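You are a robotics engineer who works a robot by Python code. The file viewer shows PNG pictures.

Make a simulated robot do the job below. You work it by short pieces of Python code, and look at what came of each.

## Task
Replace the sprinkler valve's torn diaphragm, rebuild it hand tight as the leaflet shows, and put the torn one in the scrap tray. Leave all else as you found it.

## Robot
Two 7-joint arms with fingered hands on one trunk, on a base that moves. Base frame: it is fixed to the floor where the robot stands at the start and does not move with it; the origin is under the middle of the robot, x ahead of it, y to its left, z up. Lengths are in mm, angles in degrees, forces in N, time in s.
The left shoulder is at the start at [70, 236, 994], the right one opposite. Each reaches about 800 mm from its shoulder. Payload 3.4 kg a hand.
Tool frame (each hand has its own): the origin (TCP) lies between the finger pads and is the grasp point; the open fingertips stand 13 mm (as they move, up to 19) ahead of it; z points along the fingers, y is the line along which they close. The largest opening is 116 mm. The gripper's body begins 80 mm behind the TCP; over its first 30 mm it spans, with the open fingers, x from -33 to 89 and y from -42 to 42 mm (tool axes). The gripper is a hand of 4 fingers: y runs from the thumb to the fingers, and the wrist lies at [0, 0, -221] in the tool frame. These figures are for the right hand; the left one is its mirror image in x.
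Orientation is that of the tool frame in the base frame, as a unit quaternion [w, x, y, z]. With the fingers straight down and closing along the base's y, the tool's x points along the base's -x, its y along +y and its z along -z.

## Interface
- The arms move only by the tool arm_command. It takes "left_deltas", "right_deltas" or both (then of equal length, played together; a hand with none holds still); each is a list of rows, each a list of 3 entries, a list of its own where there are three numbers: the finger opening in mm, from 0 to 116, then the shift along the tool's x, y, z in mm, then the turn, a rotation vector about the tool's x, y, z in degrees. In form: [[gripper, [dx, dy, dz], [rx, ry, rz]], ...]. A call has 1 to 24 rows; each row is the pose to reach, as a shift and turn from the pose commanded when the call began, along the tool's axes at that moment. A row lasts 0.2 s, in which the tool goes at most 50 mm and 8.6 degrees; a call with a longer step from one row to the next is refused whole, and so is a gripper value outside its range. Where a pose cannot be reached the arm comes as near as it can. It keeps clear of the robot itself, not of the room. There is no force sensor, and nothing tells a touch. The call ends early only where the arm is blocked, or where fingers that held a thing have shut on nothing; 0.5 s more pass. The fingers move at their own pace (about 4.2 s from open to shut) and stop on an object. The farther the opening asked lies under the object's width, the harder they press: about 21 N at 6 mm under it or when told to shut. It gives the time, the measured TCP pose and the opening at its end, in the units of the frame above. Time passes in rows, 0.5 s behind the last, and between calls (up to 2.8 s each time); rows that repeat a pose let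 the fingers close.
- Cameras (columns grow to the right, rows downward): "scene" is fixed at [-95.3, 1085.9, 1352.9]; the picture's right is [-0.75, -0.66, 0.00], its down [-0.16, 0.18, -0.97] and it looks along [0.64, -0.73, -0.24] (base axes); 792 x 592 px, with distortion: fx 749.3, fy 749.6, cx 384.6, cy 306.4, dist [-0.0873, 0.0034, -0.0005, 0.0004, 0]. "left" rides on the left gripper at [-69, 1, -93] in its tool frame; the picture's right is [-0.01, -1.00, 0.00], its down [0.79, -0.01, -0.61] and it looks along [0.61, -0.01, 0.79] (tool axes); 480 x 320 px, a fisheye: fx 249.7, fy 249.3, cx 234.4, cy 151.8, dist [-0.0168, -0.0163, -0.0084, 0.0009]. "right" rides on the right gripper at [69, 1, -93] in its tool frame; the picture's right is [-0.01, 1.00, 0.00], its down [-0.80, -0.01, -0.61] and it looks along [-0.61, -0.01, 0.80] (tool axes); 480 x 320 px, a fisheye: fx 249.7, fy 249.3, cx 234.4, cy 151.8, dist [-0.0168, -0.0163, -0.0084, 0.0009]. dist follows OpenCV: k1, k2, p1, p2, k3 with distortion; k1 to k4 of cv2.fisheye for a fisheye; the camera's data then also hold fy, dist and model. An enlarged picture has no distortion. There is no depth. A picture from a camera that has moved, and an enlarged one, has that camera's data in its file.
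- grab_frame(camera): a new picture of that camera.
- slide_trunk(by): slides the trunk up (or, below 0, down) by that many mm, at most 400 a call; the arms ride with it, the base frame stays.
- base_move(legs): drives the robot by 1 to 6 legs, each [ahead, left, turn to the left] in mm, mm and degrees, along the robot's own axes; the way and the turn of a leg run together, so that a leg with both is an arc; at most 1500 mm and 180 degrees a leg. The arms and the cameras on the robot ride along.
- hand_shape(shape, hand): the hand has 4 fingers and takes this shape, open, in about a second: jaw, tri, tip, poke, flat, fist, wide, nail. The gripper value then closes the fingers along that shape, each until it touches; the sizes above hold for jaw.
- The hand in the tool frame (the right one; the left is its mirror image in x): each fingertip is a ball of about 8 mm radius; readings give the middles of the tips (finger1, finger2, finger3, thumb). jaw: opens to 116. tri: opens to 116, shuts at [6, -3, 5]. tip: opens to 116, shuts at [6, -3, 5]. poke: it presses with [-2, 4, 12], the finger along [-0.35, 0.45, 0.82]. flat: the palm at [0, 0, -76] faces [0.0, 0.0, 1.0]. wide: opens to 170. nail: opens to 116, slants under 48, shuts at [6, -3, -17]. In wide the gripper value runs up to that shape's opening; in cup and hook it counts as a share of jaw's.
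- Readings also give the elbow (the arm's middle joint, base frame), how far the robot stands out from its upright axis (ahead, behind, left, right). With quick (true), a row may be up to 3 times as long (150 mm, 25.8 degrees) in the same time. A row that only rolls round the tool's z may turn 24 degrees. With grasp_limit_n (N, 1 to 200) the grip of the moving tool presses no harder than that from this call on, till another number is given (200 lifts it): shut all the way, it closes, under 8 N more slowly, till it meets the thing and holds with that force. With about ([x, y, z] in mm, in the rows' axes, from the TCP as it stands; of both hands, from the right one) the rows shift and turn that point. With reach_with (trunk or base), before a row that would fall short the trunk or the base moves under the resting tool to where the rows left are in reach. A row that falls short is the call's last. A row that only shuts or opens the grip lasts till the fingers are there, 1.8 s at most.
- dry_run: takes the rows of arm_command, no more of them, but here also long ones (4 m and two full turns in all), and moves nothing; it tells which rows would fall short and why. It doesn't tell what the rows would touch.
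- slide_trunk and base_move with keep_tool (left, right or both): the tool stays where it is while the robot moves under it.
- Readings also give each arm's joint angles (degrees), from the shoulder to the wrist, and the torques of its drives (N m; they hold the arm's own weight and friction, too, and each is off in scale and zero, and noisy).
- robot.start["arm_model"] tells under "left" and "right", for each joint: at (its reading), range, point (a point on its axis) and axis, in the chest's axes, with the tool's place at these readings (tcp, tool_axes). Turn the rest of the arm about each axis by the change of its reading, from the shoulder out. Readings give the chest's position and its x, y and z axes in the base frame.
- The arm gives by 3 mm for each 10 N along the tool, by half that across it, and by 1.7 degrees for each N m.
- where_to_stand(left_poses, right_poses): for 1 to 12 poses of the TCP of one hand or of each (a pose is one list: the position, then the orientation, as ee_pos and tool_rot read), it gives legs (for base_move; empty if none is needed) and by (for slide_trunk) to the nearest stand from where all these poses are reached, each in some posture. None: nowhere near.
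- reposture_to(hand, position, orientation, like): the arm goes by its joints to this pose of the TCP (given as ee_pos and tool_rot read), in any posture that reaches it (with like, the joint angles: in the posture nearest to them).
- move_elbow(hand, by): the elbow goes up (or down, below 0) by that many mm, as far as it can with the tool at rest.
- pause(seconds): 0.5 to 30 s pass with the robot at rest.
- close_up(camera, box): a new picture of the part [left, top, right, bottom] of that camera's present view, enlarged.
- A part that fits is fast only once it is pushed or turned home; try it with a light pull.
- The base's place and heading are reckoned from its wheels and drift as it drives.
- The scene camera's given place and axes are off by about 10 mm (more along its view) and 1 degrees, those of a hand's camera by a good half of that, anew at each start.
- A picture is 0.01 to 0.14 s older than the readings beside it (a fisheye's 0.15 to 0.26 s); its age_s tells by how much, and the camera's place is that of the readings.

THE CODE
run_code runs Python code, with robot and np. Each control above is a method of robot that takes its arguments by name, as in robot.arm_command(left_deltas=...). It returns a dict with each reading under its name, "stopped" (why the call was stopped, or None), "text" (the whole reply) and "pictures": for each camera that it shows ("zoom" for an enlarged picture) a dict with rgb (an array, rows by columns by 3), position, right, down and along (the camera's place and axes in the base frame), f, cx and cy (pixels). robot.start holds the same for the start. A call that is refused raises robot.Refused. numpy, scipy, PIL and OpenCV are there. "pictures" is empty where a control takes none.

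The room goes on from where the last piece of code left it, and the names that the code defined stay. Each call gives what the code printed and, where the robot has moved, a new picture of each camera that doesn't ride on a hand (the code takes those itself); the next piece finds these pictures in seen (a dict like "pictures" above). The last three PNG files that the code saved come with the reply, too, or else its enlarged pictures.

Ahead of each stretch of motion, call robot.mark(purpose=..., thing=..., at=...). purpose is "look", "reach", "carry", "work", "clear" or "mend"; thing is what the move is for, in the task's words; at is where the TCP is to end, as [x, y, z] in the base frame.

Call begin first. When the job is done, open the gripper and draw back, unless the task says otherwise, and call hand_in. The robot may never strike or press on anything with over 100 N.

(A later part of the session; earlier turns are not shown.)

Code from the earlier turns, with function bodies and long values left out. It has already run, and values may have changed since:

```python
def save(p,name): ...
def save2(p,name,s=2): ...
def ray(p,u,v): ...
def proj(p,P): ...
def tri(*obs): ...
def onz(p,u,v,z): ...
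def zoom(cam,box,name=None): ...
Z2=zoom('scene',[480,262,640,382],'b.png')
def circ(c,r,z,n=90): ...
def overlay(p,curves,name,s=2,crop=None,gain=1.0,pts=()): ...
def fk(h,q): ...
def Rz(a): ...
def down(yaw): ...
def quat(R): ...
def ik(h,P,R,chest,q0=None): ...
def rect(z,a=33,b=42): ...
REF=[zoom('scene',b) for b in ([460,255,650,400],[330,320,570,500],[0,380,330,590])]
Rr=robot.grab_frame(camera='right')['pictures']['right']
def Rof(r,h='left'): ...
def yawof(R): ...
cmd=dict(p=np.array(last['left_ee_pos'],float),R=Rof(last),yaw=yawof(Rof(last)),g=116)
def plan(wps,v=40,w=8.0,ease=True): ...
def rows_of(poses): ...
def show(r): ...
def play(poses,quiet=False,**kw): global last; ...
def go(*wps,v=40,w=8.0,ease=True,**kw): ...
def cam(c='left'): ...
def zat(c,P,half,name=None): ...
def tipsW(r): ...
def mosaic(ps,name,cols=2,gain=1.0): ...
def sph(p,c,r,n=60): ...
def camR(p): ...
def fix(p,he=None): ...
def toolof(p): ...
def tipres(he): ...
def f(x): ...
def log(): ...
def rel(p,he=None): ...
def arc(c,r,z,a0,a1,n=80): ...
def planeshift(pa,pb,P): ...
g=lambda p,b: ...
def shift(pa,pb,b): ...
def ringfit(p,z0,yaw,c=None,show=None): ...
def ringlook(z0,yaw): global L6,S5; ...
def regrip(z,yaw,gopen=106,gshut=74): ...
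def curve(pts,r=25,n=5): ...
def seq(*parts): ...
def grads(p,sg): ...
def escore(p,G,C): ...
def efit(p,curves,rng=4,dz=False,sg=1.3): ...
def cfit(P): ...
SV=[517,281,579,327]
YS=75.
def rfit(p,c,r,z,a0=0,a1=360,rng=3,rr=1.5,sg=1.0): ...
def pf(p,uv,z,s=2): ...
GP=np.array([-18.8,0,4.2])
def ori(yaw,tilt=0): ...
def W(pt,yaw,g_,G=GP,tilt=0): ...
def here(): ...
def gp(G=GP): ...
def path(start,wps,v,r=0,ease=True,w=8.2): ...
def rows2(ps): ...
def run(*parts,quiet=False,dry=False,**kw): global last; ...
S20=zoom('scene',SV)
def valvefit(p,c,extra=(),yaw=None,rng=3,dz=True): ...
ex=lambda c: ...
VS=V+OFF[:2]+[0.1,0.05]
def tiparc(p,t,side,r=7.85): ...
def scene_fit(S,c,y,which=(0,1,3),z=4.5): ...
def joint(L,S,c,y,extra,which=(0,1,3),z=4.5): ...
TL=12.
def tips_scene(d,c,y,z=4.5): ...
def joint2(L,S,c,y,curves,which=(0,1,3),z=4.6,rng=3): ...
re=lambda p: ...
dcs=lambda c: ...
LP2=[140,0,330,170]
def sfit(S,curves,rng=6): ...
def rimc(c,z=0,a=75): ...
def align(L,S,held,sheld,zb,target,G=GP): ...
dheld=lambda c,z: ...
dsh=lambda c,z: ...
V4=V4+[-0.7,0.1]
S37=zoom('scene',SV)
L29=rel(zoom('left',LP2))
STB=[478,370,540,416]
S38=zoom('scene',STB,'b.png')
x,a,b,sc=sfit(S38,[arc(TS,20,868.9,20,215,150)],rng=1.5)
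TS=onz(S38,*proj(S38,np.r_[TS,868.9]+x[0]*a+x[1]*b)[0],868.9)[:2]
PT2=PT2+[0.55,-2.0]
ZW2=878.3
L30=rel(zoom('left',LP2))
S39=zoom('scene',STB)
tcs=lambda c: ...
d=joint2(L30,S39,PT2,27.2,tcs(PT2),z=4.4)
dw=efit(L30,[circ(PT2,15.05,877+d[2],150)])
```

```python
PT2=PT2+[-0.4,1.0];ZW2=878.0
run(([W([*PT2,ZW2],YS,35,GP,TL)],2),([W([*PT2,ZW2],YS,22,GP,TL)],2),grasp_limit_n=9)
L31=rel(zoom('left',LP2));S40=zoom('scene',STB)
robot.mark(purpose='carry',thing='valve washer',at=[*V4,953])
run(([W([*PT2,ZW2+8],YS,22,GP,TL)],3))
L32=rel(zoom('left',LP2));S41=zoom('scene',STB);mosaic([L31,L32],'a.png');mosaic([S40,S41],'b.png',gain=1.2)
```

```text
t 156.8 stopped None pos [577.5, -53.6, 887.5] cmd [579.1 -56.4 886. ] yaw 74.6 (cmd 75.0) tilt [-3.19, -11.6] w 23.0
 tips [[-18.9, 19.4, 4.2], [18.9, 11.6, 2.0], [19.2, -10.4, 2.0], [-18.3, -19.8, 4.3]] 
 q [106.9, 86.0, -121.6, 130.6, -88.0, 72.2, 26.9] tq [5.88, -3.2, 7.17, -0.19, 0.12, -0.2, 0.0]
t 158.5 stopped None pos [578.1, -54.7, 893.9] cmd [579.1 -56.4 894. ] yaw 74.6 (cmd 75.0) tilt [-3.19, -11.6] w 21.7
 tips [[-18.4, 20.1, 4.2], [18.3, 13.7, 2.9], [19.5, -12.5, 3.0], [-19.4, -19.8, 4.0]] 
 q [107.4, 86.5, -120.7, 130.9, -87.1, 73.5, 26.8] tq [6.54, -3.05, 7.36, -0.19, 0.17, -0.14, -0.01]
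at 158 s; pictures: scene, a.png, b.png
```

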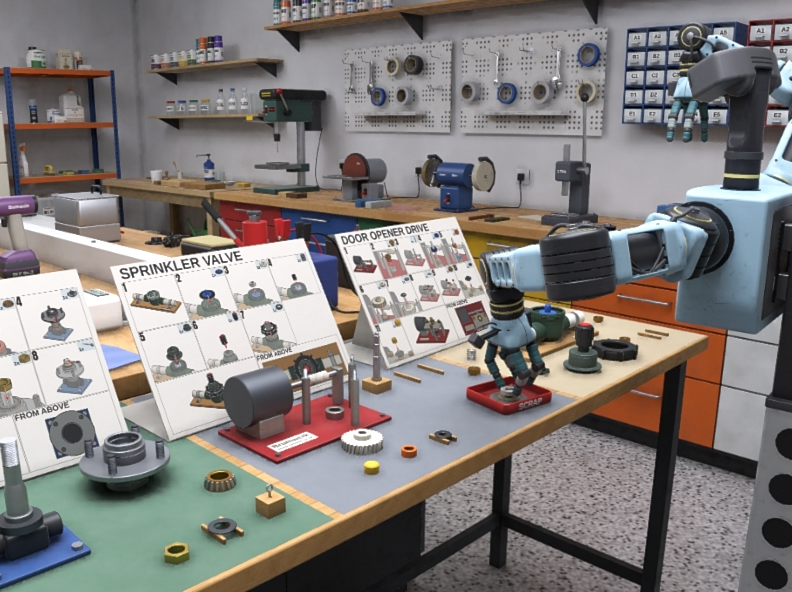

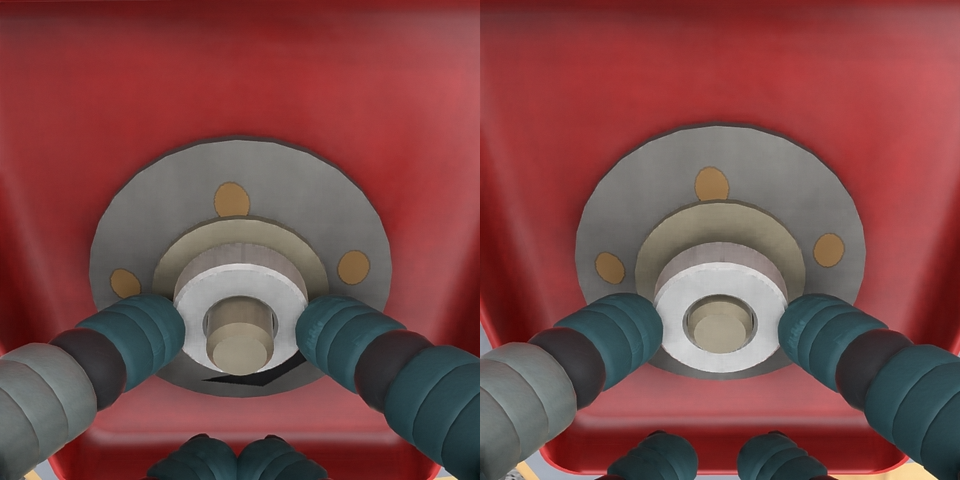

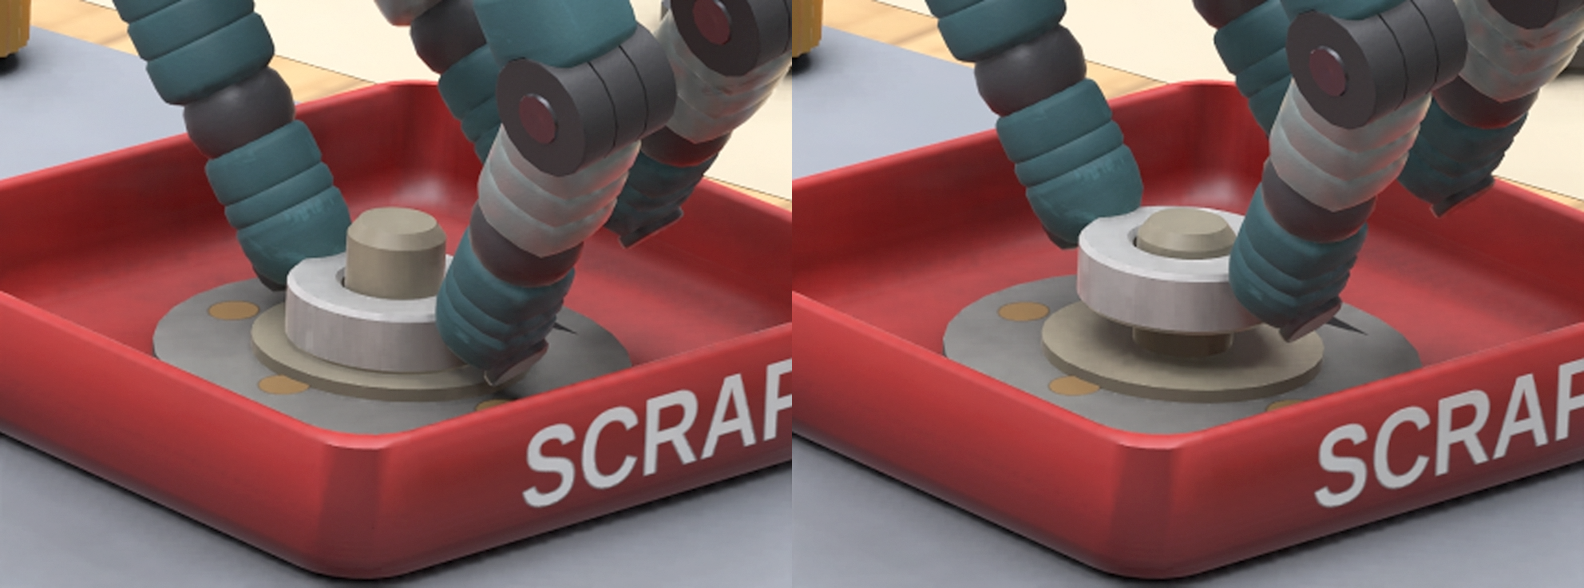

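```python
V5=np.array([714.8,-412.7])
run(([W([*PT2,ZW2+24],YS,22,GP,TL)],5,0,False),([W([*PT2,955],YS,22,GP,TL),W([*V5,995],YS,22,GP,TL),W([*V5,968],YS,22,GP,TL)],24,30))
LQ=[175,20,295,140]
L33=rel(zoom('left',LP2));L33z=rel(zoom('left',LQ));S42=zoom('scene',SV);mosaic([L32,L33],'a.png');overlay(S42,[circ(VS,15,958.9),circ(VS,15,967)],'b.png',gain=1.3)
```

```text
t 165.3 stopped None pos [706.5, -425.3, 976.6] cmd [ 710.3 -429.6  976. ] yaw 74.6 (cmd 75.0) tilt [-3.28, -11.67] w 21.9
 tips [[-20.0, 19.6, 4.5], [19.2, 19.0, 4.7], [19.0, -18.9, 6.1], [-17.9, -18.2, 5.1]] 
 q [102.6, 2.4, -102.5, 74.2, -67.2, 72.4, 52.3] tq [14.4, 1.4, 7.92, -1.37, 0.05, -0.34, 0.01]
at 165 s; pictures: scene, a.png, b.png
```

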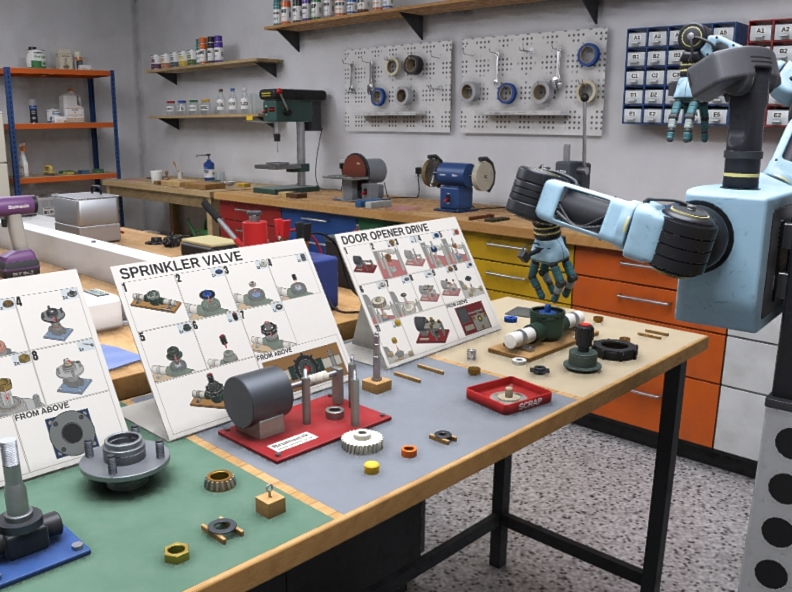

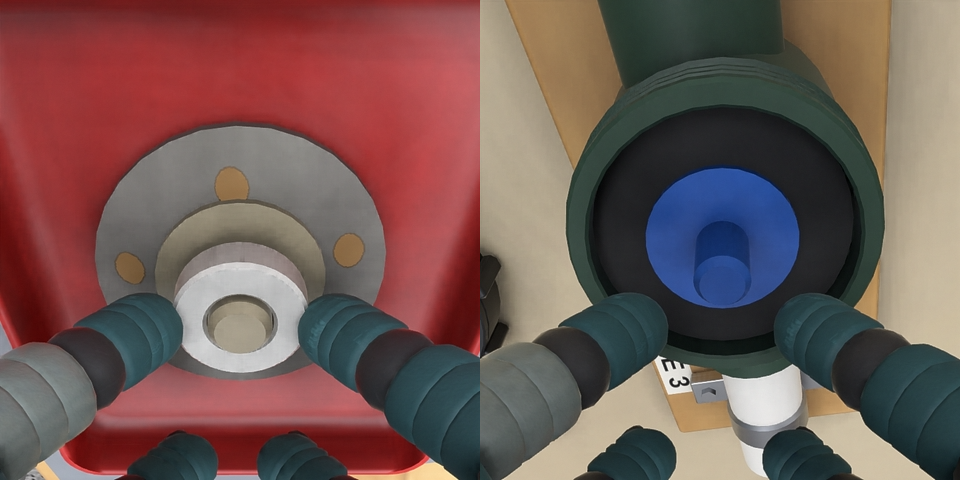

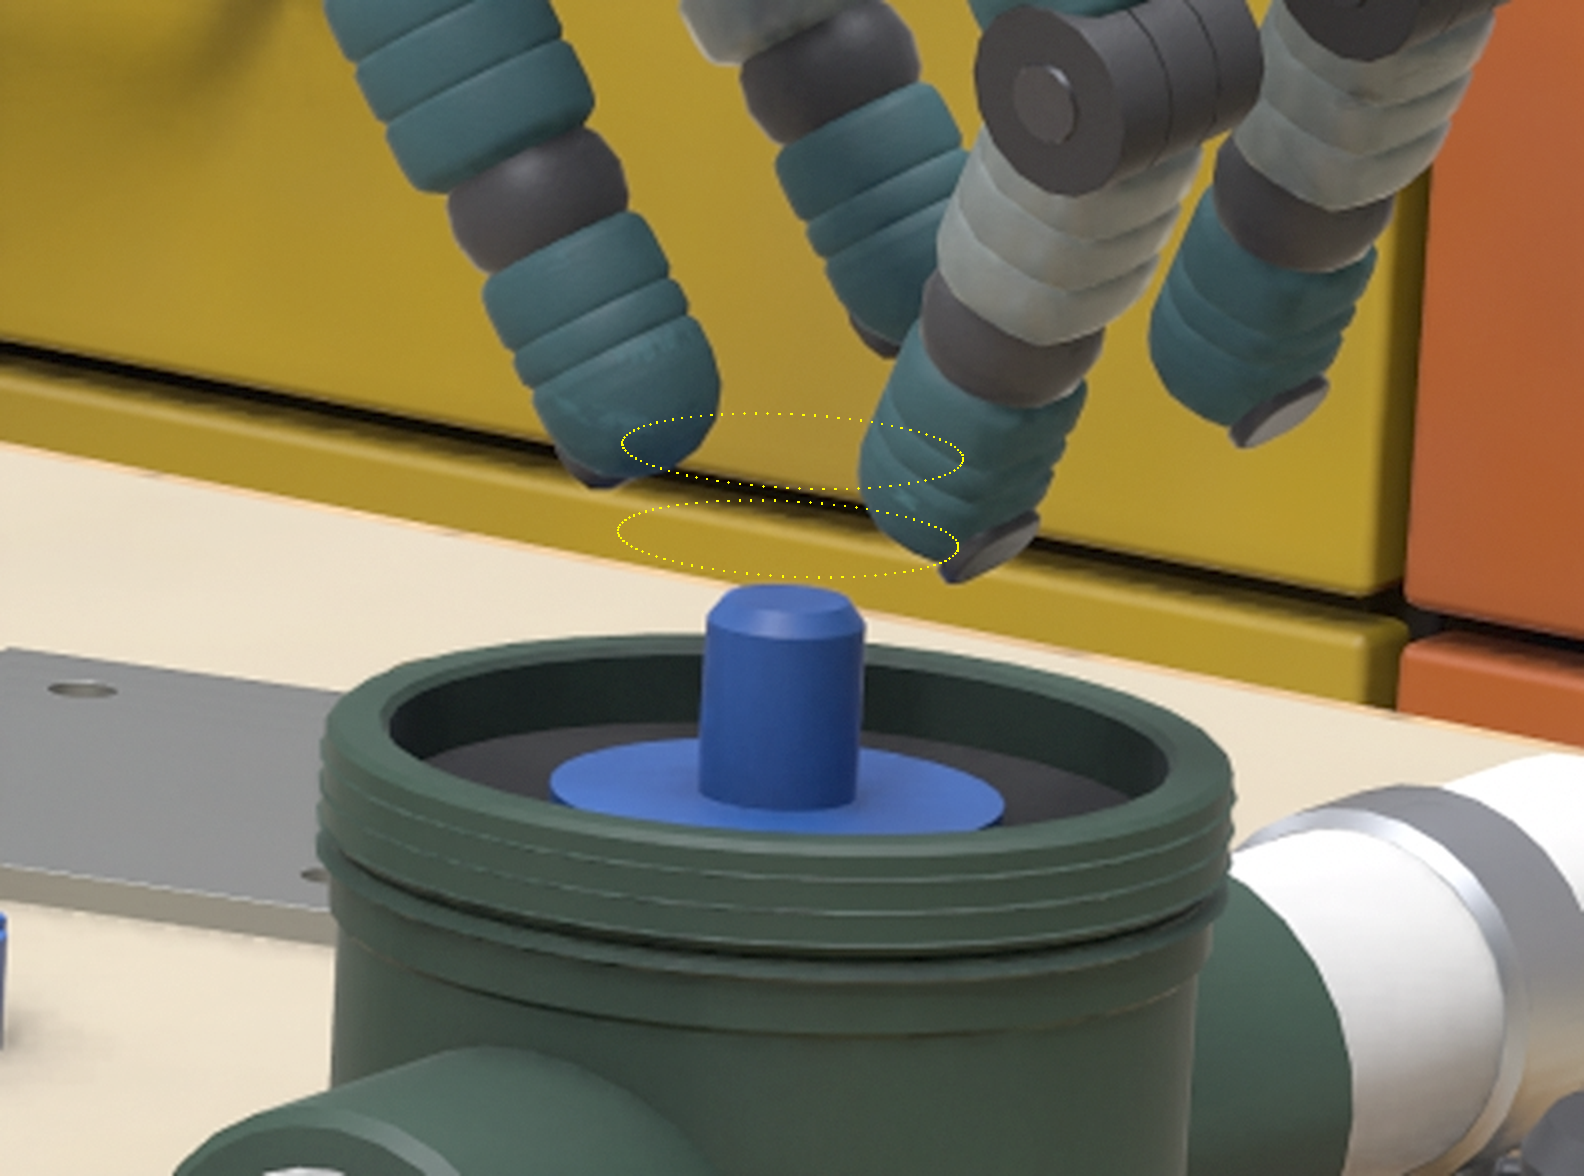

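```python
SWB=[495,340,557,386];S43=zoom('scene',SWB,'a.png');n=zoom('scene',[460,255,650,400]);mosaic([REF[0],n],'b.png');RC=zoom('right',[370,50,440,120],'c.png')
```

```text
at 165 s; pictures: a.png, b.png, c.png
```

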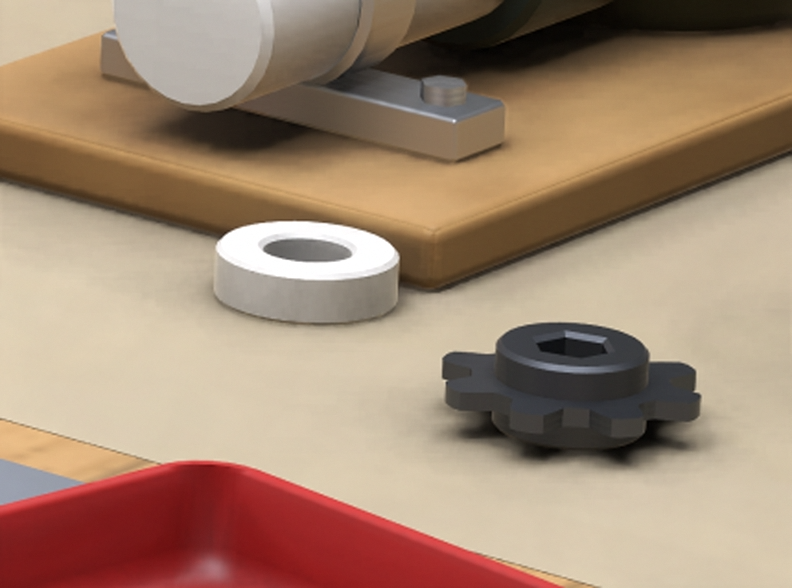

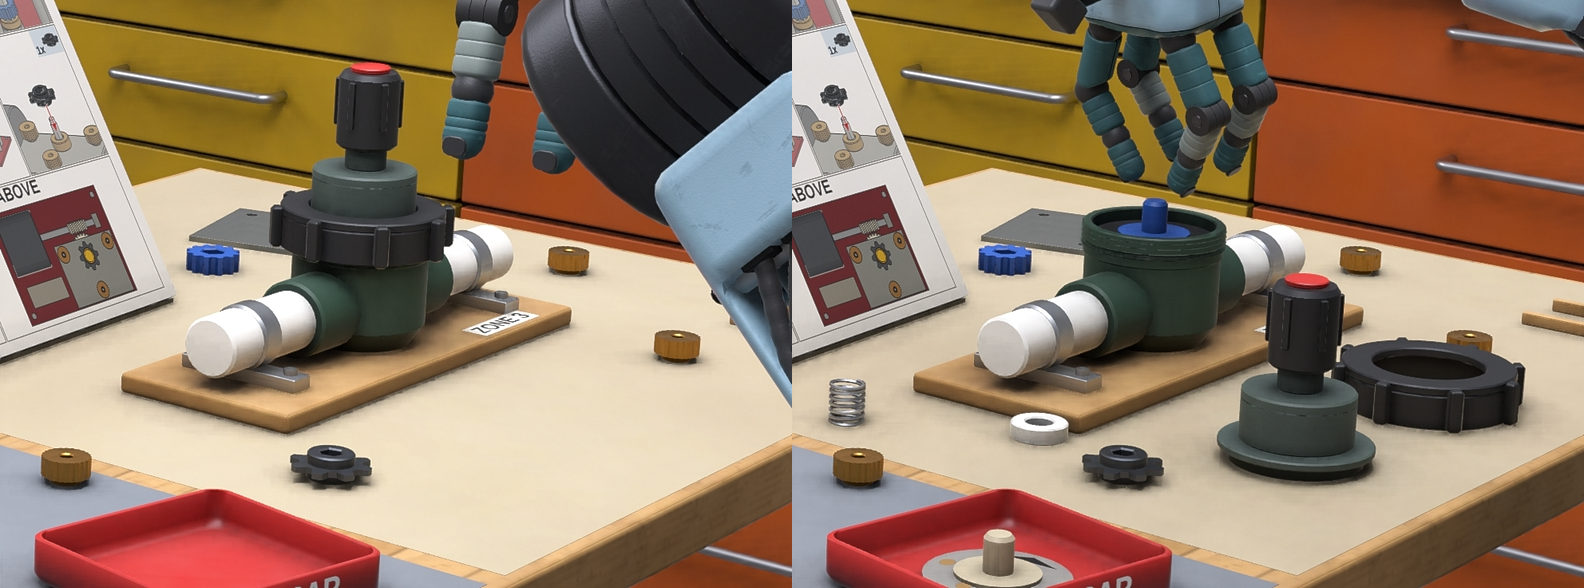

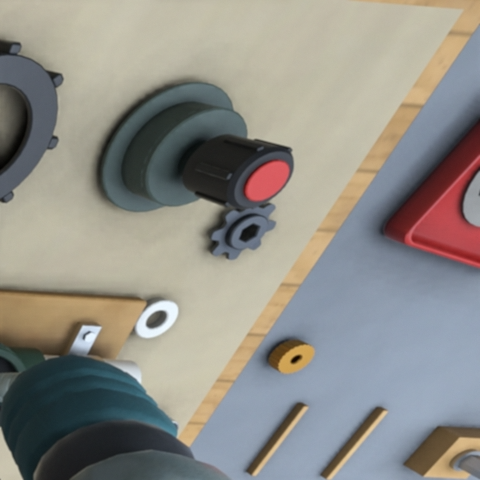

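```python
WS=onz(S43,307.5,249,870.4);print('washer',WS,'board corner',onz(S43,435,290,861.4),'board edge',onz(S43,0,182,861.4),'sprocket',onz(S43,573,346,879))
RCf=dict(RC);print(onz(RC,158,318,870.4),onz(RC,148,300,871),onz(RC,120,357,871),'pipe end',onz(RC,137,363,900),onz(RC,248,232,879))
for y in(-266,-270,-274):
    o,d_=ray(Z2,146,388);print('pipe end',o+d_*(y-o[1])/d_[1])
PW=WS[:2]-VS+[714.6,-412.5];print(PW)
YW=-90.
run(([W([*V5,1000],YS-10,38,GP,TL),W([*PW+[0,12],985],YW+10,38,GP,TL),W([*PW+[0,4],900],YW,38,GP,TL)],24,25),dry=True)
```

```text
washer [ 676.9 -235.8  870.4] board corner [ 663.5 -255.   861.4] board edge [ 751.4 -258.5  861.4] sprocket [ 605.1 -196.2  879. ]
[ 682.  -235.9  870.4] [ 667.5 -251.   871. ] [ 713.8 -250.7  871. ] pipe end [ 705.3 -259.7  900. ] [ 615.7 -210.9  879. ]
pipe end [ 720.2 -266.   894.8]
pipe end [ 722.7 -270.   893.4]
pipe end [ 725.1 -274.   892.1]
[ 681.8 -239.6]
24 every row is in reach
left fingertips at the last pose, as now bent (base frame): [[698.0, -233.0, 900.0], [698.0, -196.0, 908.0], [660.0, -196.0, 908.0], [660.0, -233.0, 900.0]]
at 165 s; pictures: scene
```

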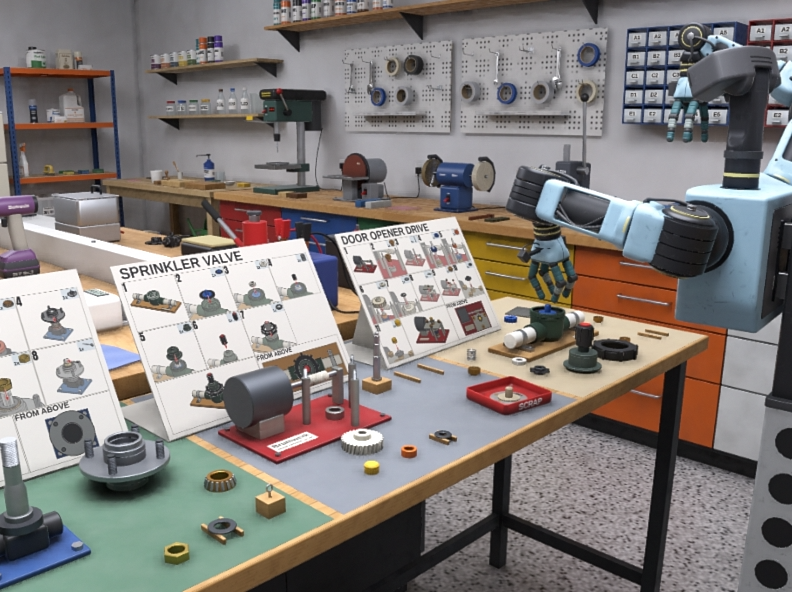

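```python
YW=-83.
robot.mark(purpose='mend',thing='valve washer',at=[*PW+[-2,17],879])
run(([W([*V5+[-3,15],988],YS-20,38,GP,TL),W([*PW+[0,6],965],YW+12,38,GP,TL),W([*PW+[0,2],925],YW,38,GP,TL),W([*PW,883],YW,38,GP,TL)],16,20))
L34=rel(zoom('left',LP2));S44=zoom('scene',SWB)
SREF=np.r_[WS[:2],0]
wcs=lambda c,z=861.4:[circ(c,15.05,z+8.1,150),circ(c,7.9,z+8.9,80)]
d=joint2(L34,S44,PW,27.2,wcs(PW),which=(0,1,2,3),z=4.4,rng=6)
```

```text
t 170.5 stopped None pos [676.3, -221.3, 893.1] cmd [ 679.7 -222.2  891. ] yaw -83.3 (cmd -83.0) tilt [-1.66, 11.85] w 37.9
 tips [[-19.3, 27.2, 5.0], [19.7, 28.2, 4.2], [19.7, -26.6, 5.5], [-19.3, -27.4, 4.7]] 
 q [93.7, 27.1, -105.3, 101.4, -91.3, 87.9, -99.3] tq [13.33, -0.78, 8.22, -0.56, -0.08, 0.07, 0.04]
hand cam d [3.82, -6.84, -2.93] dz -3.01 scene right: seen 0.60, expected -0.27
at 171 s; pictures: scene, a.png, b.png
```

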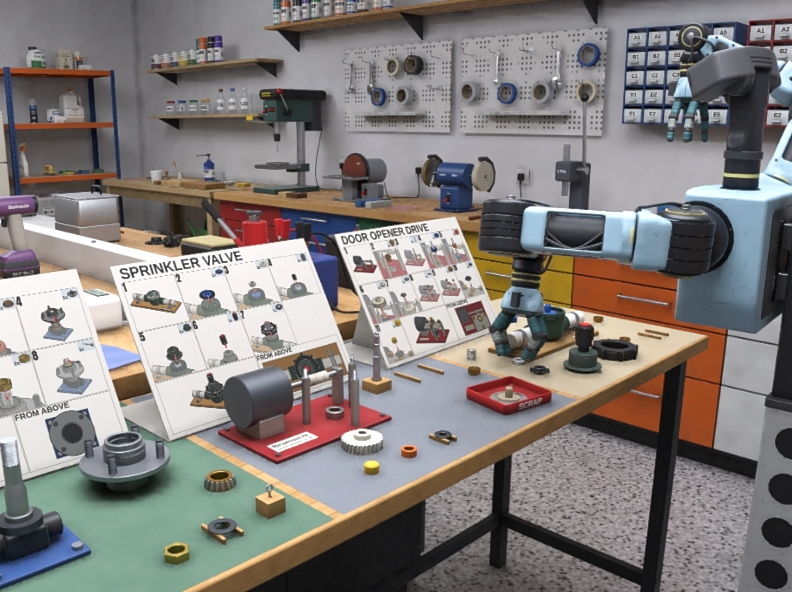

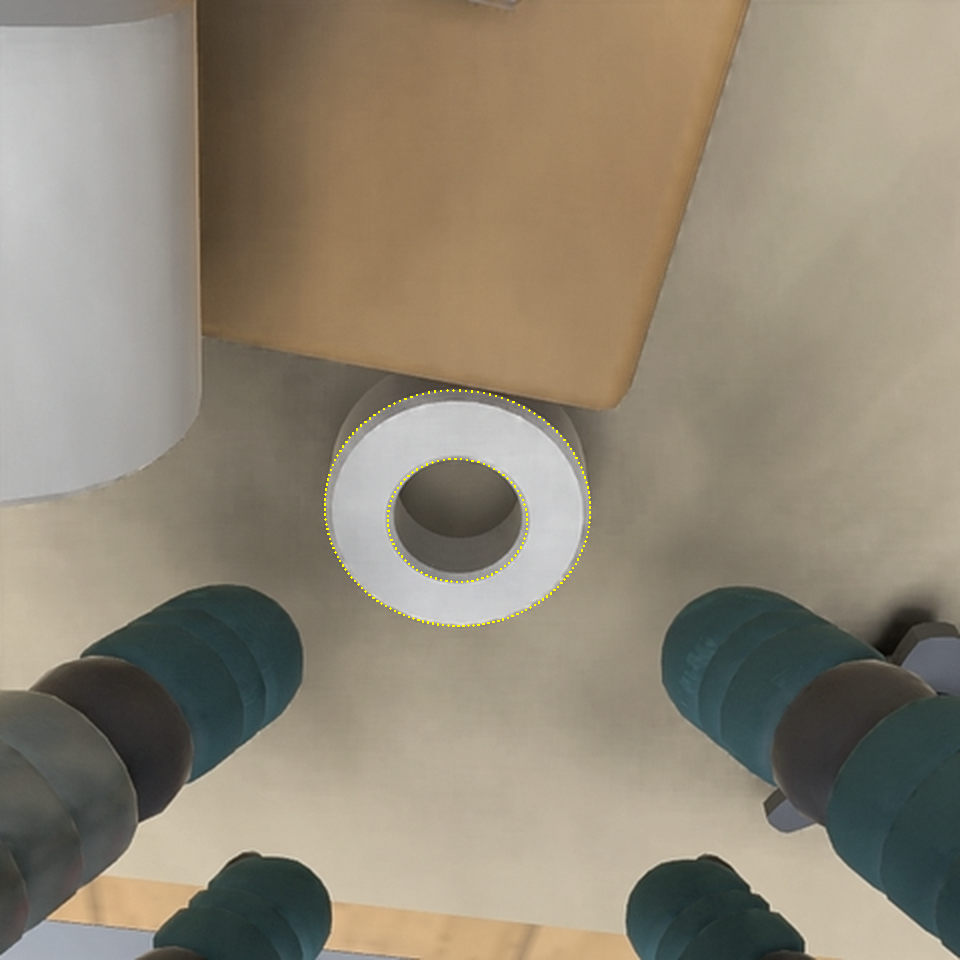

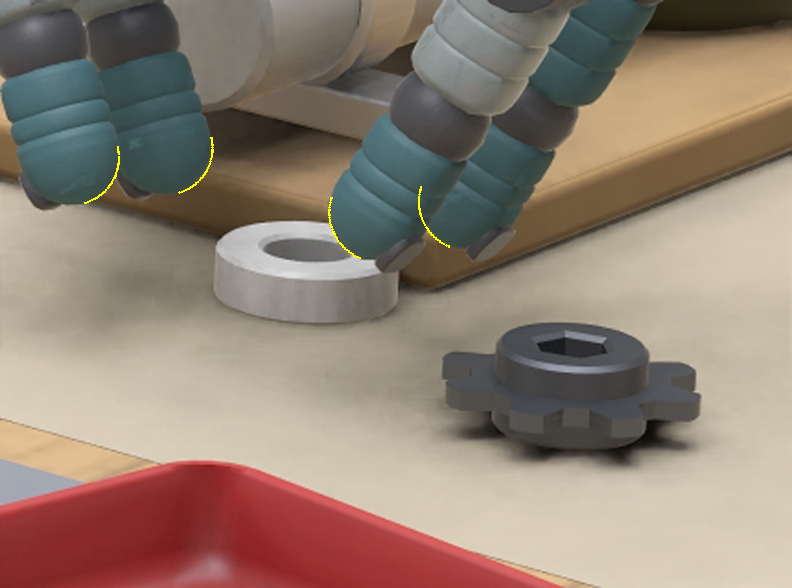

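```python
print(efit(L34,wcs(PW+d[:2],861.4+d[2]),rng=2,dz=True).round(2).tolist())
print('washer',PW+d[:2]);print('board edge',onz(L34,101,168,868),onz(L34,307,204,868))
for uv,z in [((0,251),908),((50,243),904),((100,205),892)]:print('pipe end',onz(L34,*uv,z))
q=rel(zoom('left',[20,20,280,280]));save2(q,'a.png')
```

```text
[0.01, 0.29, -0.44]
washer [ 685.6 -246.4]
board edge [ 712.5 -264.2  868. ] [ 671.1 -262.2  868. ]
pipe end [ 718.1 -269.9  908. ]
pipe end [ 712.7 -269.4  904. ]
pipe end [ 707.9 -269.5  892. ]
at 171 s; pictures: a.png
```

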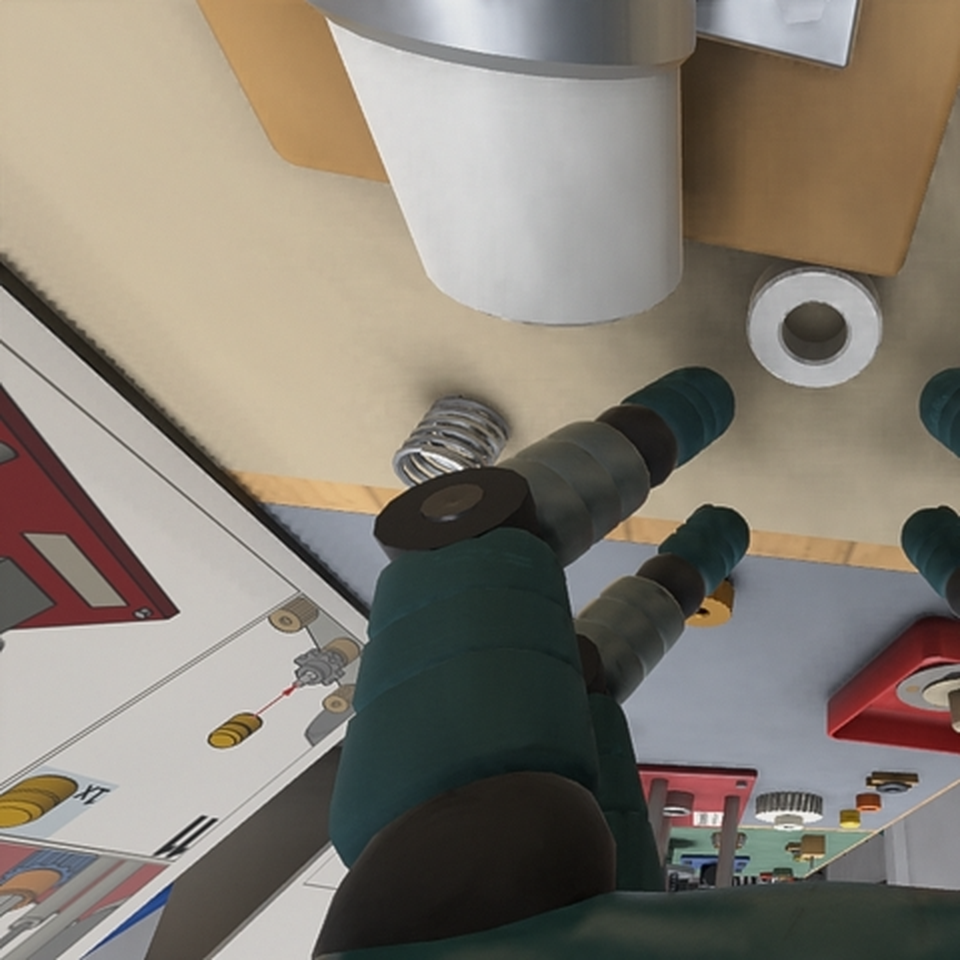

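```python
PW=PW+[3.2,-6.4]
run(([W([*PW,878],YW,38,GP,TL),W([*PW,869.3],YW,38,GP,TL)],4))
L35=rel(zoom('left',LP2));S45=zoom('scene',SWB)
d=joint2(L35,S45,PW,27.2,wcs(PW),which=(0,1,2,3),z=4.6,rng=4);print(efit(L35,wcs(PW+d[:2],861.4+d[2]),rng=2,dz=True).round(2).tolist())
```

```text
t 172.4 stopped None pos [679.1, -226.2, 878.9] cmd [ 682.9 -228.6  877.3] yaw -83.3 (cmd -83.0) tilt [-1.66, 11.85] w 37.9
 tips [[-19.3, 27.2, 5.0], [19.7, 28.2, 4.2], [19.7, -26.6, 5.5], [-19.3, -27.4, 4.7]] 
 q [92.1, 25.3, -105.9, 99.2, -92.4, 86.7, -99.4] tq [13.27, -0.8, 8.2, -0.78, -0.06, 0.14, 0.02]
hand cam d [0.19, 0.16, -2.84] dz -3.13 scene right: seen 0.80, expected 0.25
[0.02, -0.83, 1.38]
at 172 s; pictures: scene, a.png, b.png
```

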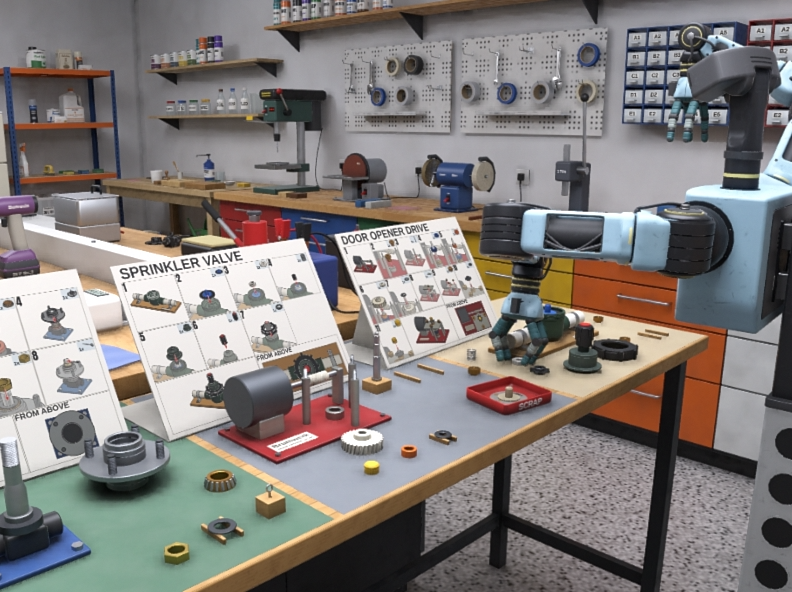

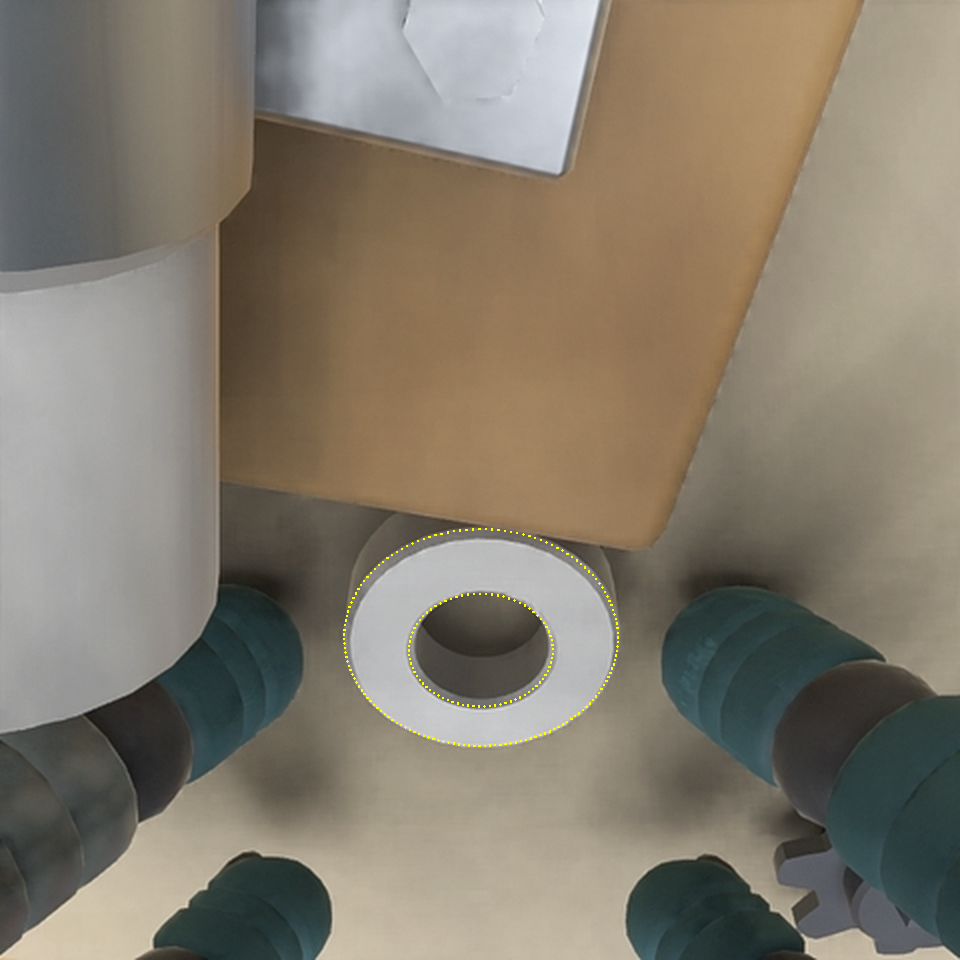

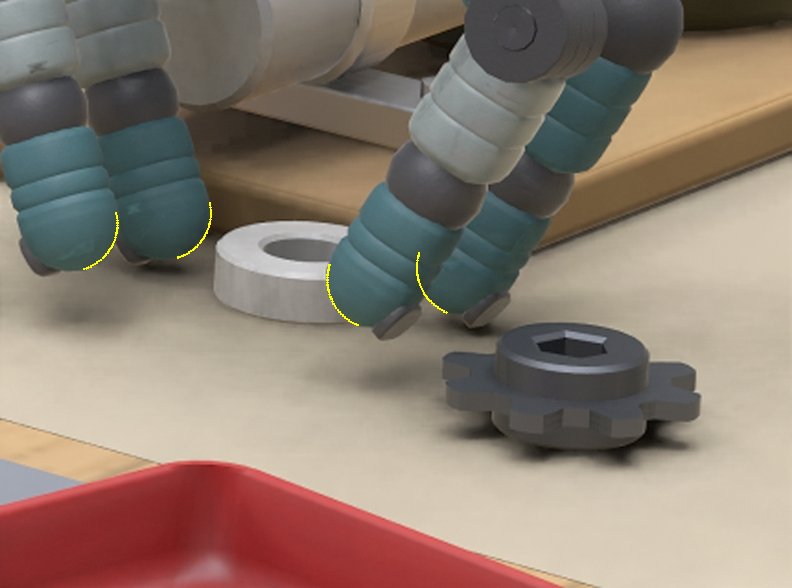

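```python
PW=PW+[0.2,-0.3];ZW3=867.8
run(([W([*PW,ZW3],YW,35,GP,TL)],2),([W([*PW,ZW3],YW,0,GP,TL)],2),grasp_limit_n=9)
L36=rel(zoom('left',LP2));S46=zoom('scene',SWB)
run(([W([*PW+[0,3],ZW3+14],YW,0,GP,TL)],5))
L37=rel(zoom('left',LP2));S47=zoom('scene',SWB);mosaic([L36,L37],'a.png');mosaic([S46,S47],'b.png',gain=1.2)
for L,c,z in((L36,PW,ZW3-9),(L37,PW+[0,3],ZW3+5)):print(efit(L,[arc(c,15.05,z+8.1,YW-60,YW+60),arc(c,15.05,z+8.1,YW+120,YW+240),circ(c,7.9,z+8.9)]).round(2).tolist())
```

```text
t 174.8 stopped None pos [679.8, -226.6, 878.0] cmd [ 683.1 -228.9  875.8] yaw -83.2 (cmd -83.0) tilt [-1.59, 11.77] w 17.8
 tips [[-19.0, 21.1, 3.8], [20.0, 6.6, 4.6], [18.3, -6.9, 4.1], [-18.4, -18.4, 4.0]] 
 q [92.0, 25.3, -106.0, 99.1, -92.6, 86.6, -99.5] tq [12.84, 0.09, 7.13, -0.39, 0.12, 0.21, 0.01]
t 176.1 stopped None pos [682.0, -223.9, 890.1] cmd [ 683.1 -225.9  889.8] yaw -83.3 (cmd -83.0) tilt [-1.65, 11.69] w 15.6
 tips [[-18.5, 21.6, 3.2], [19.2, 5.8, 5.2], [18.7, -6.1, 5.3], [-18.4, -18.4, 4.0]] 
 q [93.2, 26.1, -105.1, 99.8, -91.5, 87.8, -99.9] tq [14.55, 0.22, 8.81, -0.83, 0.06, 0.3, 0.0]
[1.0, 1.35, 0.0]
[1.43, 0.39, 0.0]
at 176 s; pictures: scene, a.png, b.png
```

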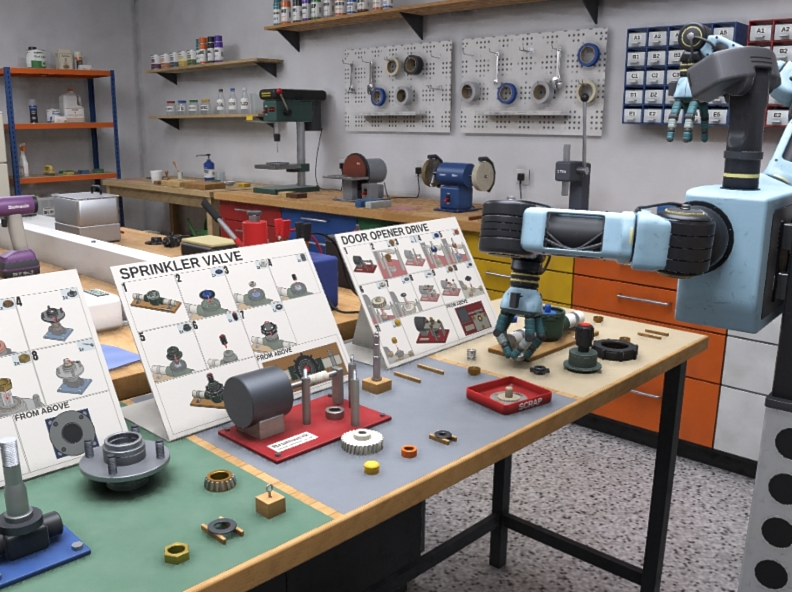

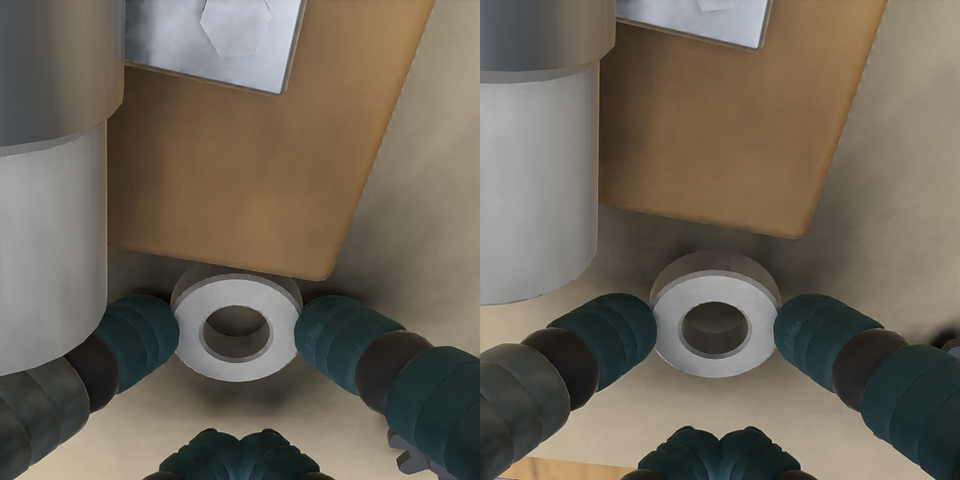

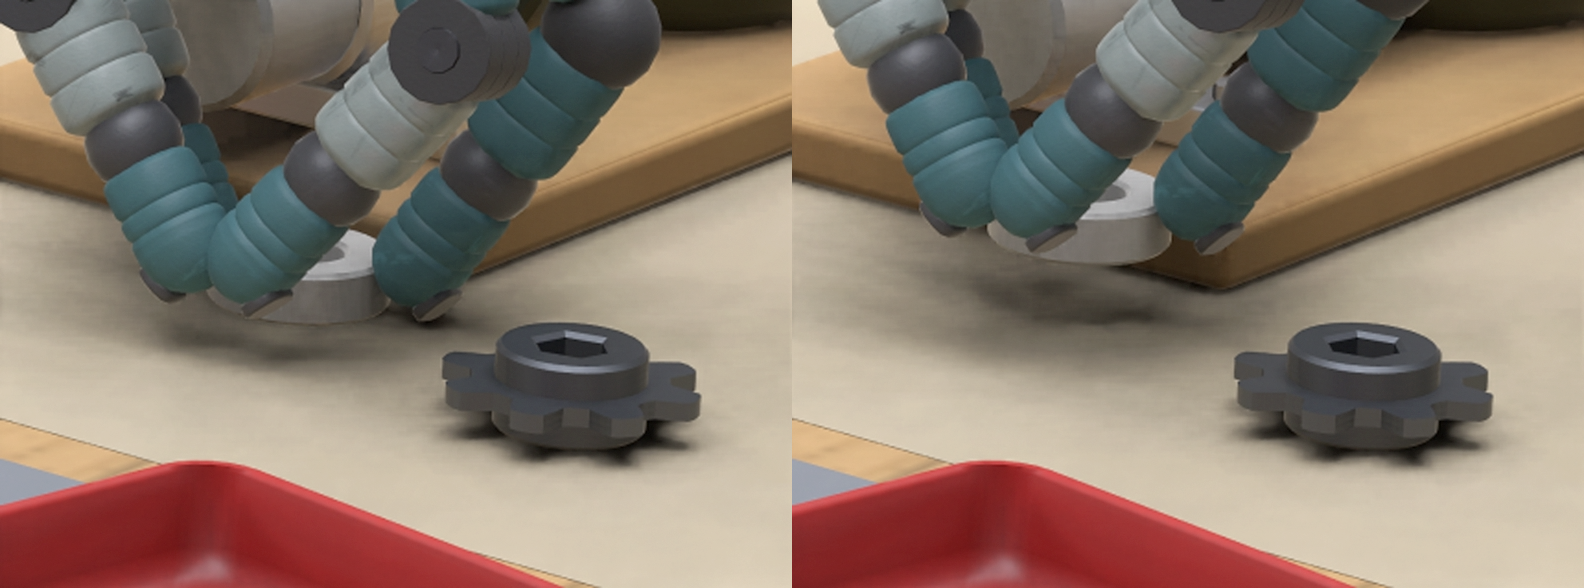

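```python
wh=lambda c,z:[arc(c,15.05,z+8.1,cmd['yaw']-60,cmd['yaw']+60),arc(c,15.05,z+8.1,cmd['yaw']+120,cmd['yaw']+240),circ(c,7.9,z+8.9)]
LQ=[185,65,280,160]
L37z=rel(zoom('left',LQ));print(efit(L37z,wh(PW+[0,3],ZW3+5)).round(2).tolist())
run(([W([*PW+[0,5],ZW3+24],YW,0,GP,TL)],2.5,0,False))
L38z=rel(zoom('left',LQ));print(efit(L38z,wh(PW+[0,5],ZW3+15)).round(2).tolist());mosaic([L37z,L38z],'a.png',gain=1.3)
```

```text
[1.39, 0.42, 0.0]
t 177.4 stopped None pos [680.2, -221.6, 899.6] cmd [ 683.1 -223.9  899.8] yaw -83.2 (cmd -83.0) tilt [-1.68, 11.85] w 15.6
 tips [[-18.5, 21.6, 3.2], [19.2, 5.8, 5.2], [18.7, -6.1, 5.3], [-18.4, -18.4, 4.0]] 
 q [94.2, 27.0, -104.5, 100.7, -90.7, 88.8, -100.0] tq [14.53, -0.67, 8.77, -1.06, 0.06, 0.32, -0.02]
[1.31, 0.43, 0.0]
at 177 s; pictures: scene, a.png
```

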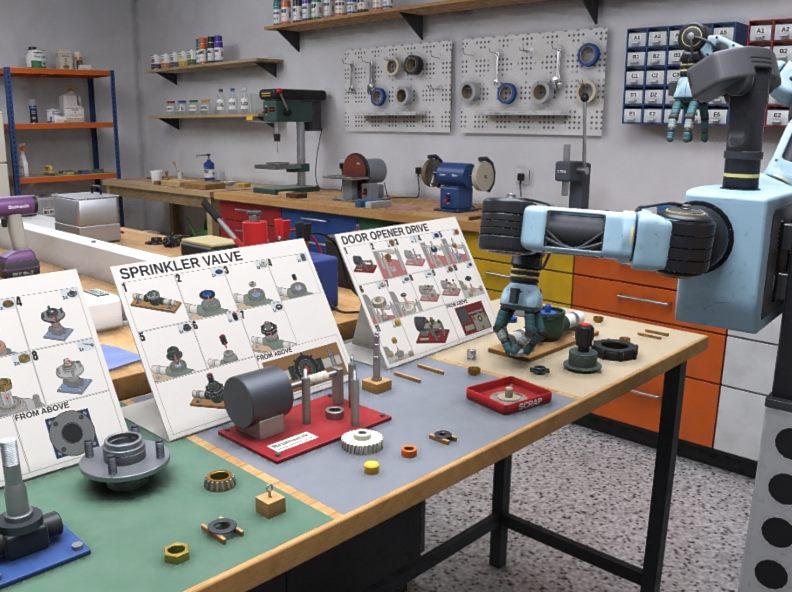

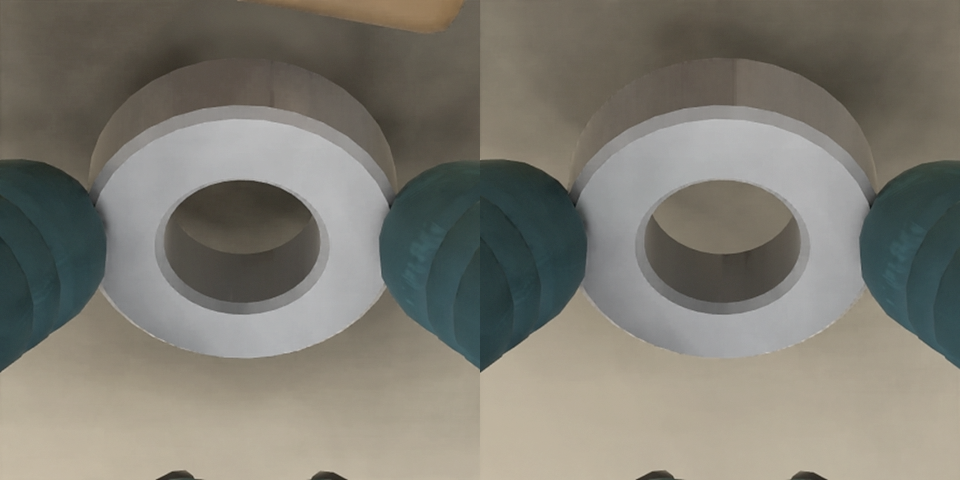

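```python
YW2=-20.
V5=np.array([714.8,-414.0])
robot.mark(purpose='carry',thing='valve washer',at=[*V5+[-16,6],953])
P=([W([*PW+[0,5],985],YW+15,0,GP,TL),W([*V5,988],YW2,0,GP,TL),W([*V5,969],YW2,0,GP,TL)],18,30)
run(P,dry=True);run(P)
L39=rel(zoom('left',LP2));S48=zoom('scene',SV);overlay(L39,[circ(V5,19.9,936),circ(V5,34.95,940.3)],'a.png',gain=1.3);overlay(S48,[circ(VS,15,960.4),circ(VS,15,968.5)],'b.png',gain=1.3)
```

```text
18 every row is in reach
left fingertips at the last pose, as now bent (base frame): [[719.0, -391.0, 970.0], [678.0, -393.0, 977.0], [674.0, -404.0, 977.0], [705.0, -430.0, 970.0]]
t: 181.1
left_ee_pos: [693.1, -393.2, 997.0]
left_tool_rot: [-0.102, 0.203, 0.974, 0.02]
left_gripper_width: 0.2
left_shape: tri
left_fingertips: [[-18.6, 8.6, 4.8], [19.3, 7.1, 5.6], [18.4, -6.5, 5.1], [-18.9, -7.9, 4.5]]
left_joint angles: [99.3, -5.4, -95.8, 60.7, -70.6, 97.4, -47.8]
left_joint torques: [14.95, 0.9, 7.31, -1.15, 0.09, 0.04, 0.04]
left_elbow: [579.5, -145.5, 1213.3]
right_ee_pos: [528.2, -709.0, 1329.4]
right_tool_rot: [0.001, -0.002, 1.0, 0.001]
right_gripper_width: 115.7
right_shape: jaw
right_fingertips: [[18.5, 65.9, 5.7], [-19.0, 65.5, 4.6], [-18.4, -66.9, 4.9], [18.9, -65.2, 5.2]]
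right_joint angles: [20.9, 146.6, 5.7, 88.1, -31.8, 115.4, 94.0]
right_joint torques: [2.29, 5.37, 2.61, -3.9, 0.1, 0.12, -0.11]
right_elbow: [261.6, -709.6, 1397.2]
left joints allow a turn about the tool's z of: [120.0, -230.0]
trunk travel left (down, up): [-680.0, 260.0]
robot x, y, heading: [244.4, -330.2, 0.1]
stands out: [561.0, 263.0, 292.0, 458.0]
chest position: [247.1, -328.8, 1173.7]
chest axes: [[1.0, 0.0031, -0.0021], [-0.0031, 1.0, 0.0017], [0.0021, -0.0016, 1.0]]
stopped in row 16 (left hand): the held thing left the tool; the commanded pose is now the measured one
Traceback (most recent call last):
  File "code71", line 5, in <module>
    run(P,dry=True);run(P)
                    ~~~^^^
  File "code38", line 39, in run
    if r['stopped']:print(r['text']);raise RuntimeError('stopped')
                                     ^^^^^^^^^^^^^^^^^^^^^^^^^^^^^
RuntimeError: stopped
at 181 s; pictures: scene
```

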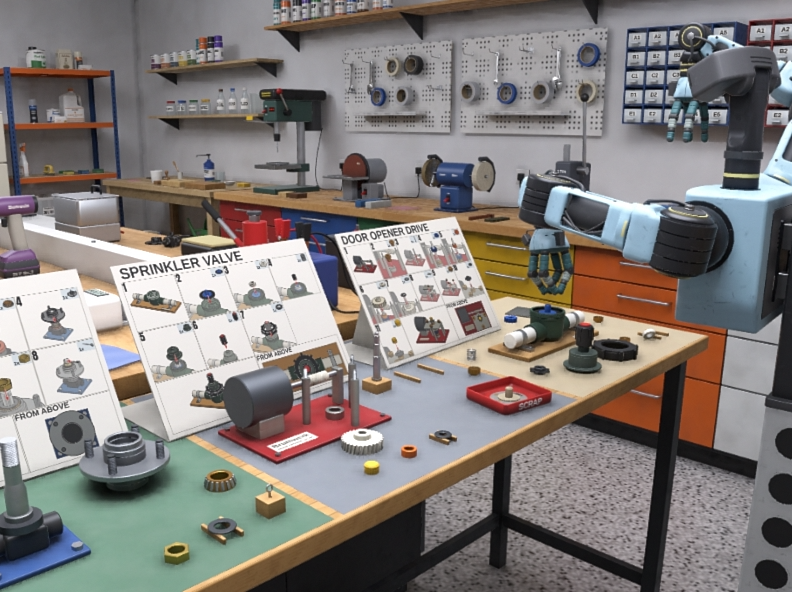

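```python
S49=zoom('scene',[620,310,682,356],'a.png');RD_=zoom('right',[235,0,335,70]);save2(RD_,'b.png');Rn=cam('right');mosaic([Rr,Rn],'c.png')
```

```text
at 182 s; pictures: a.png, b.png, c.png
```

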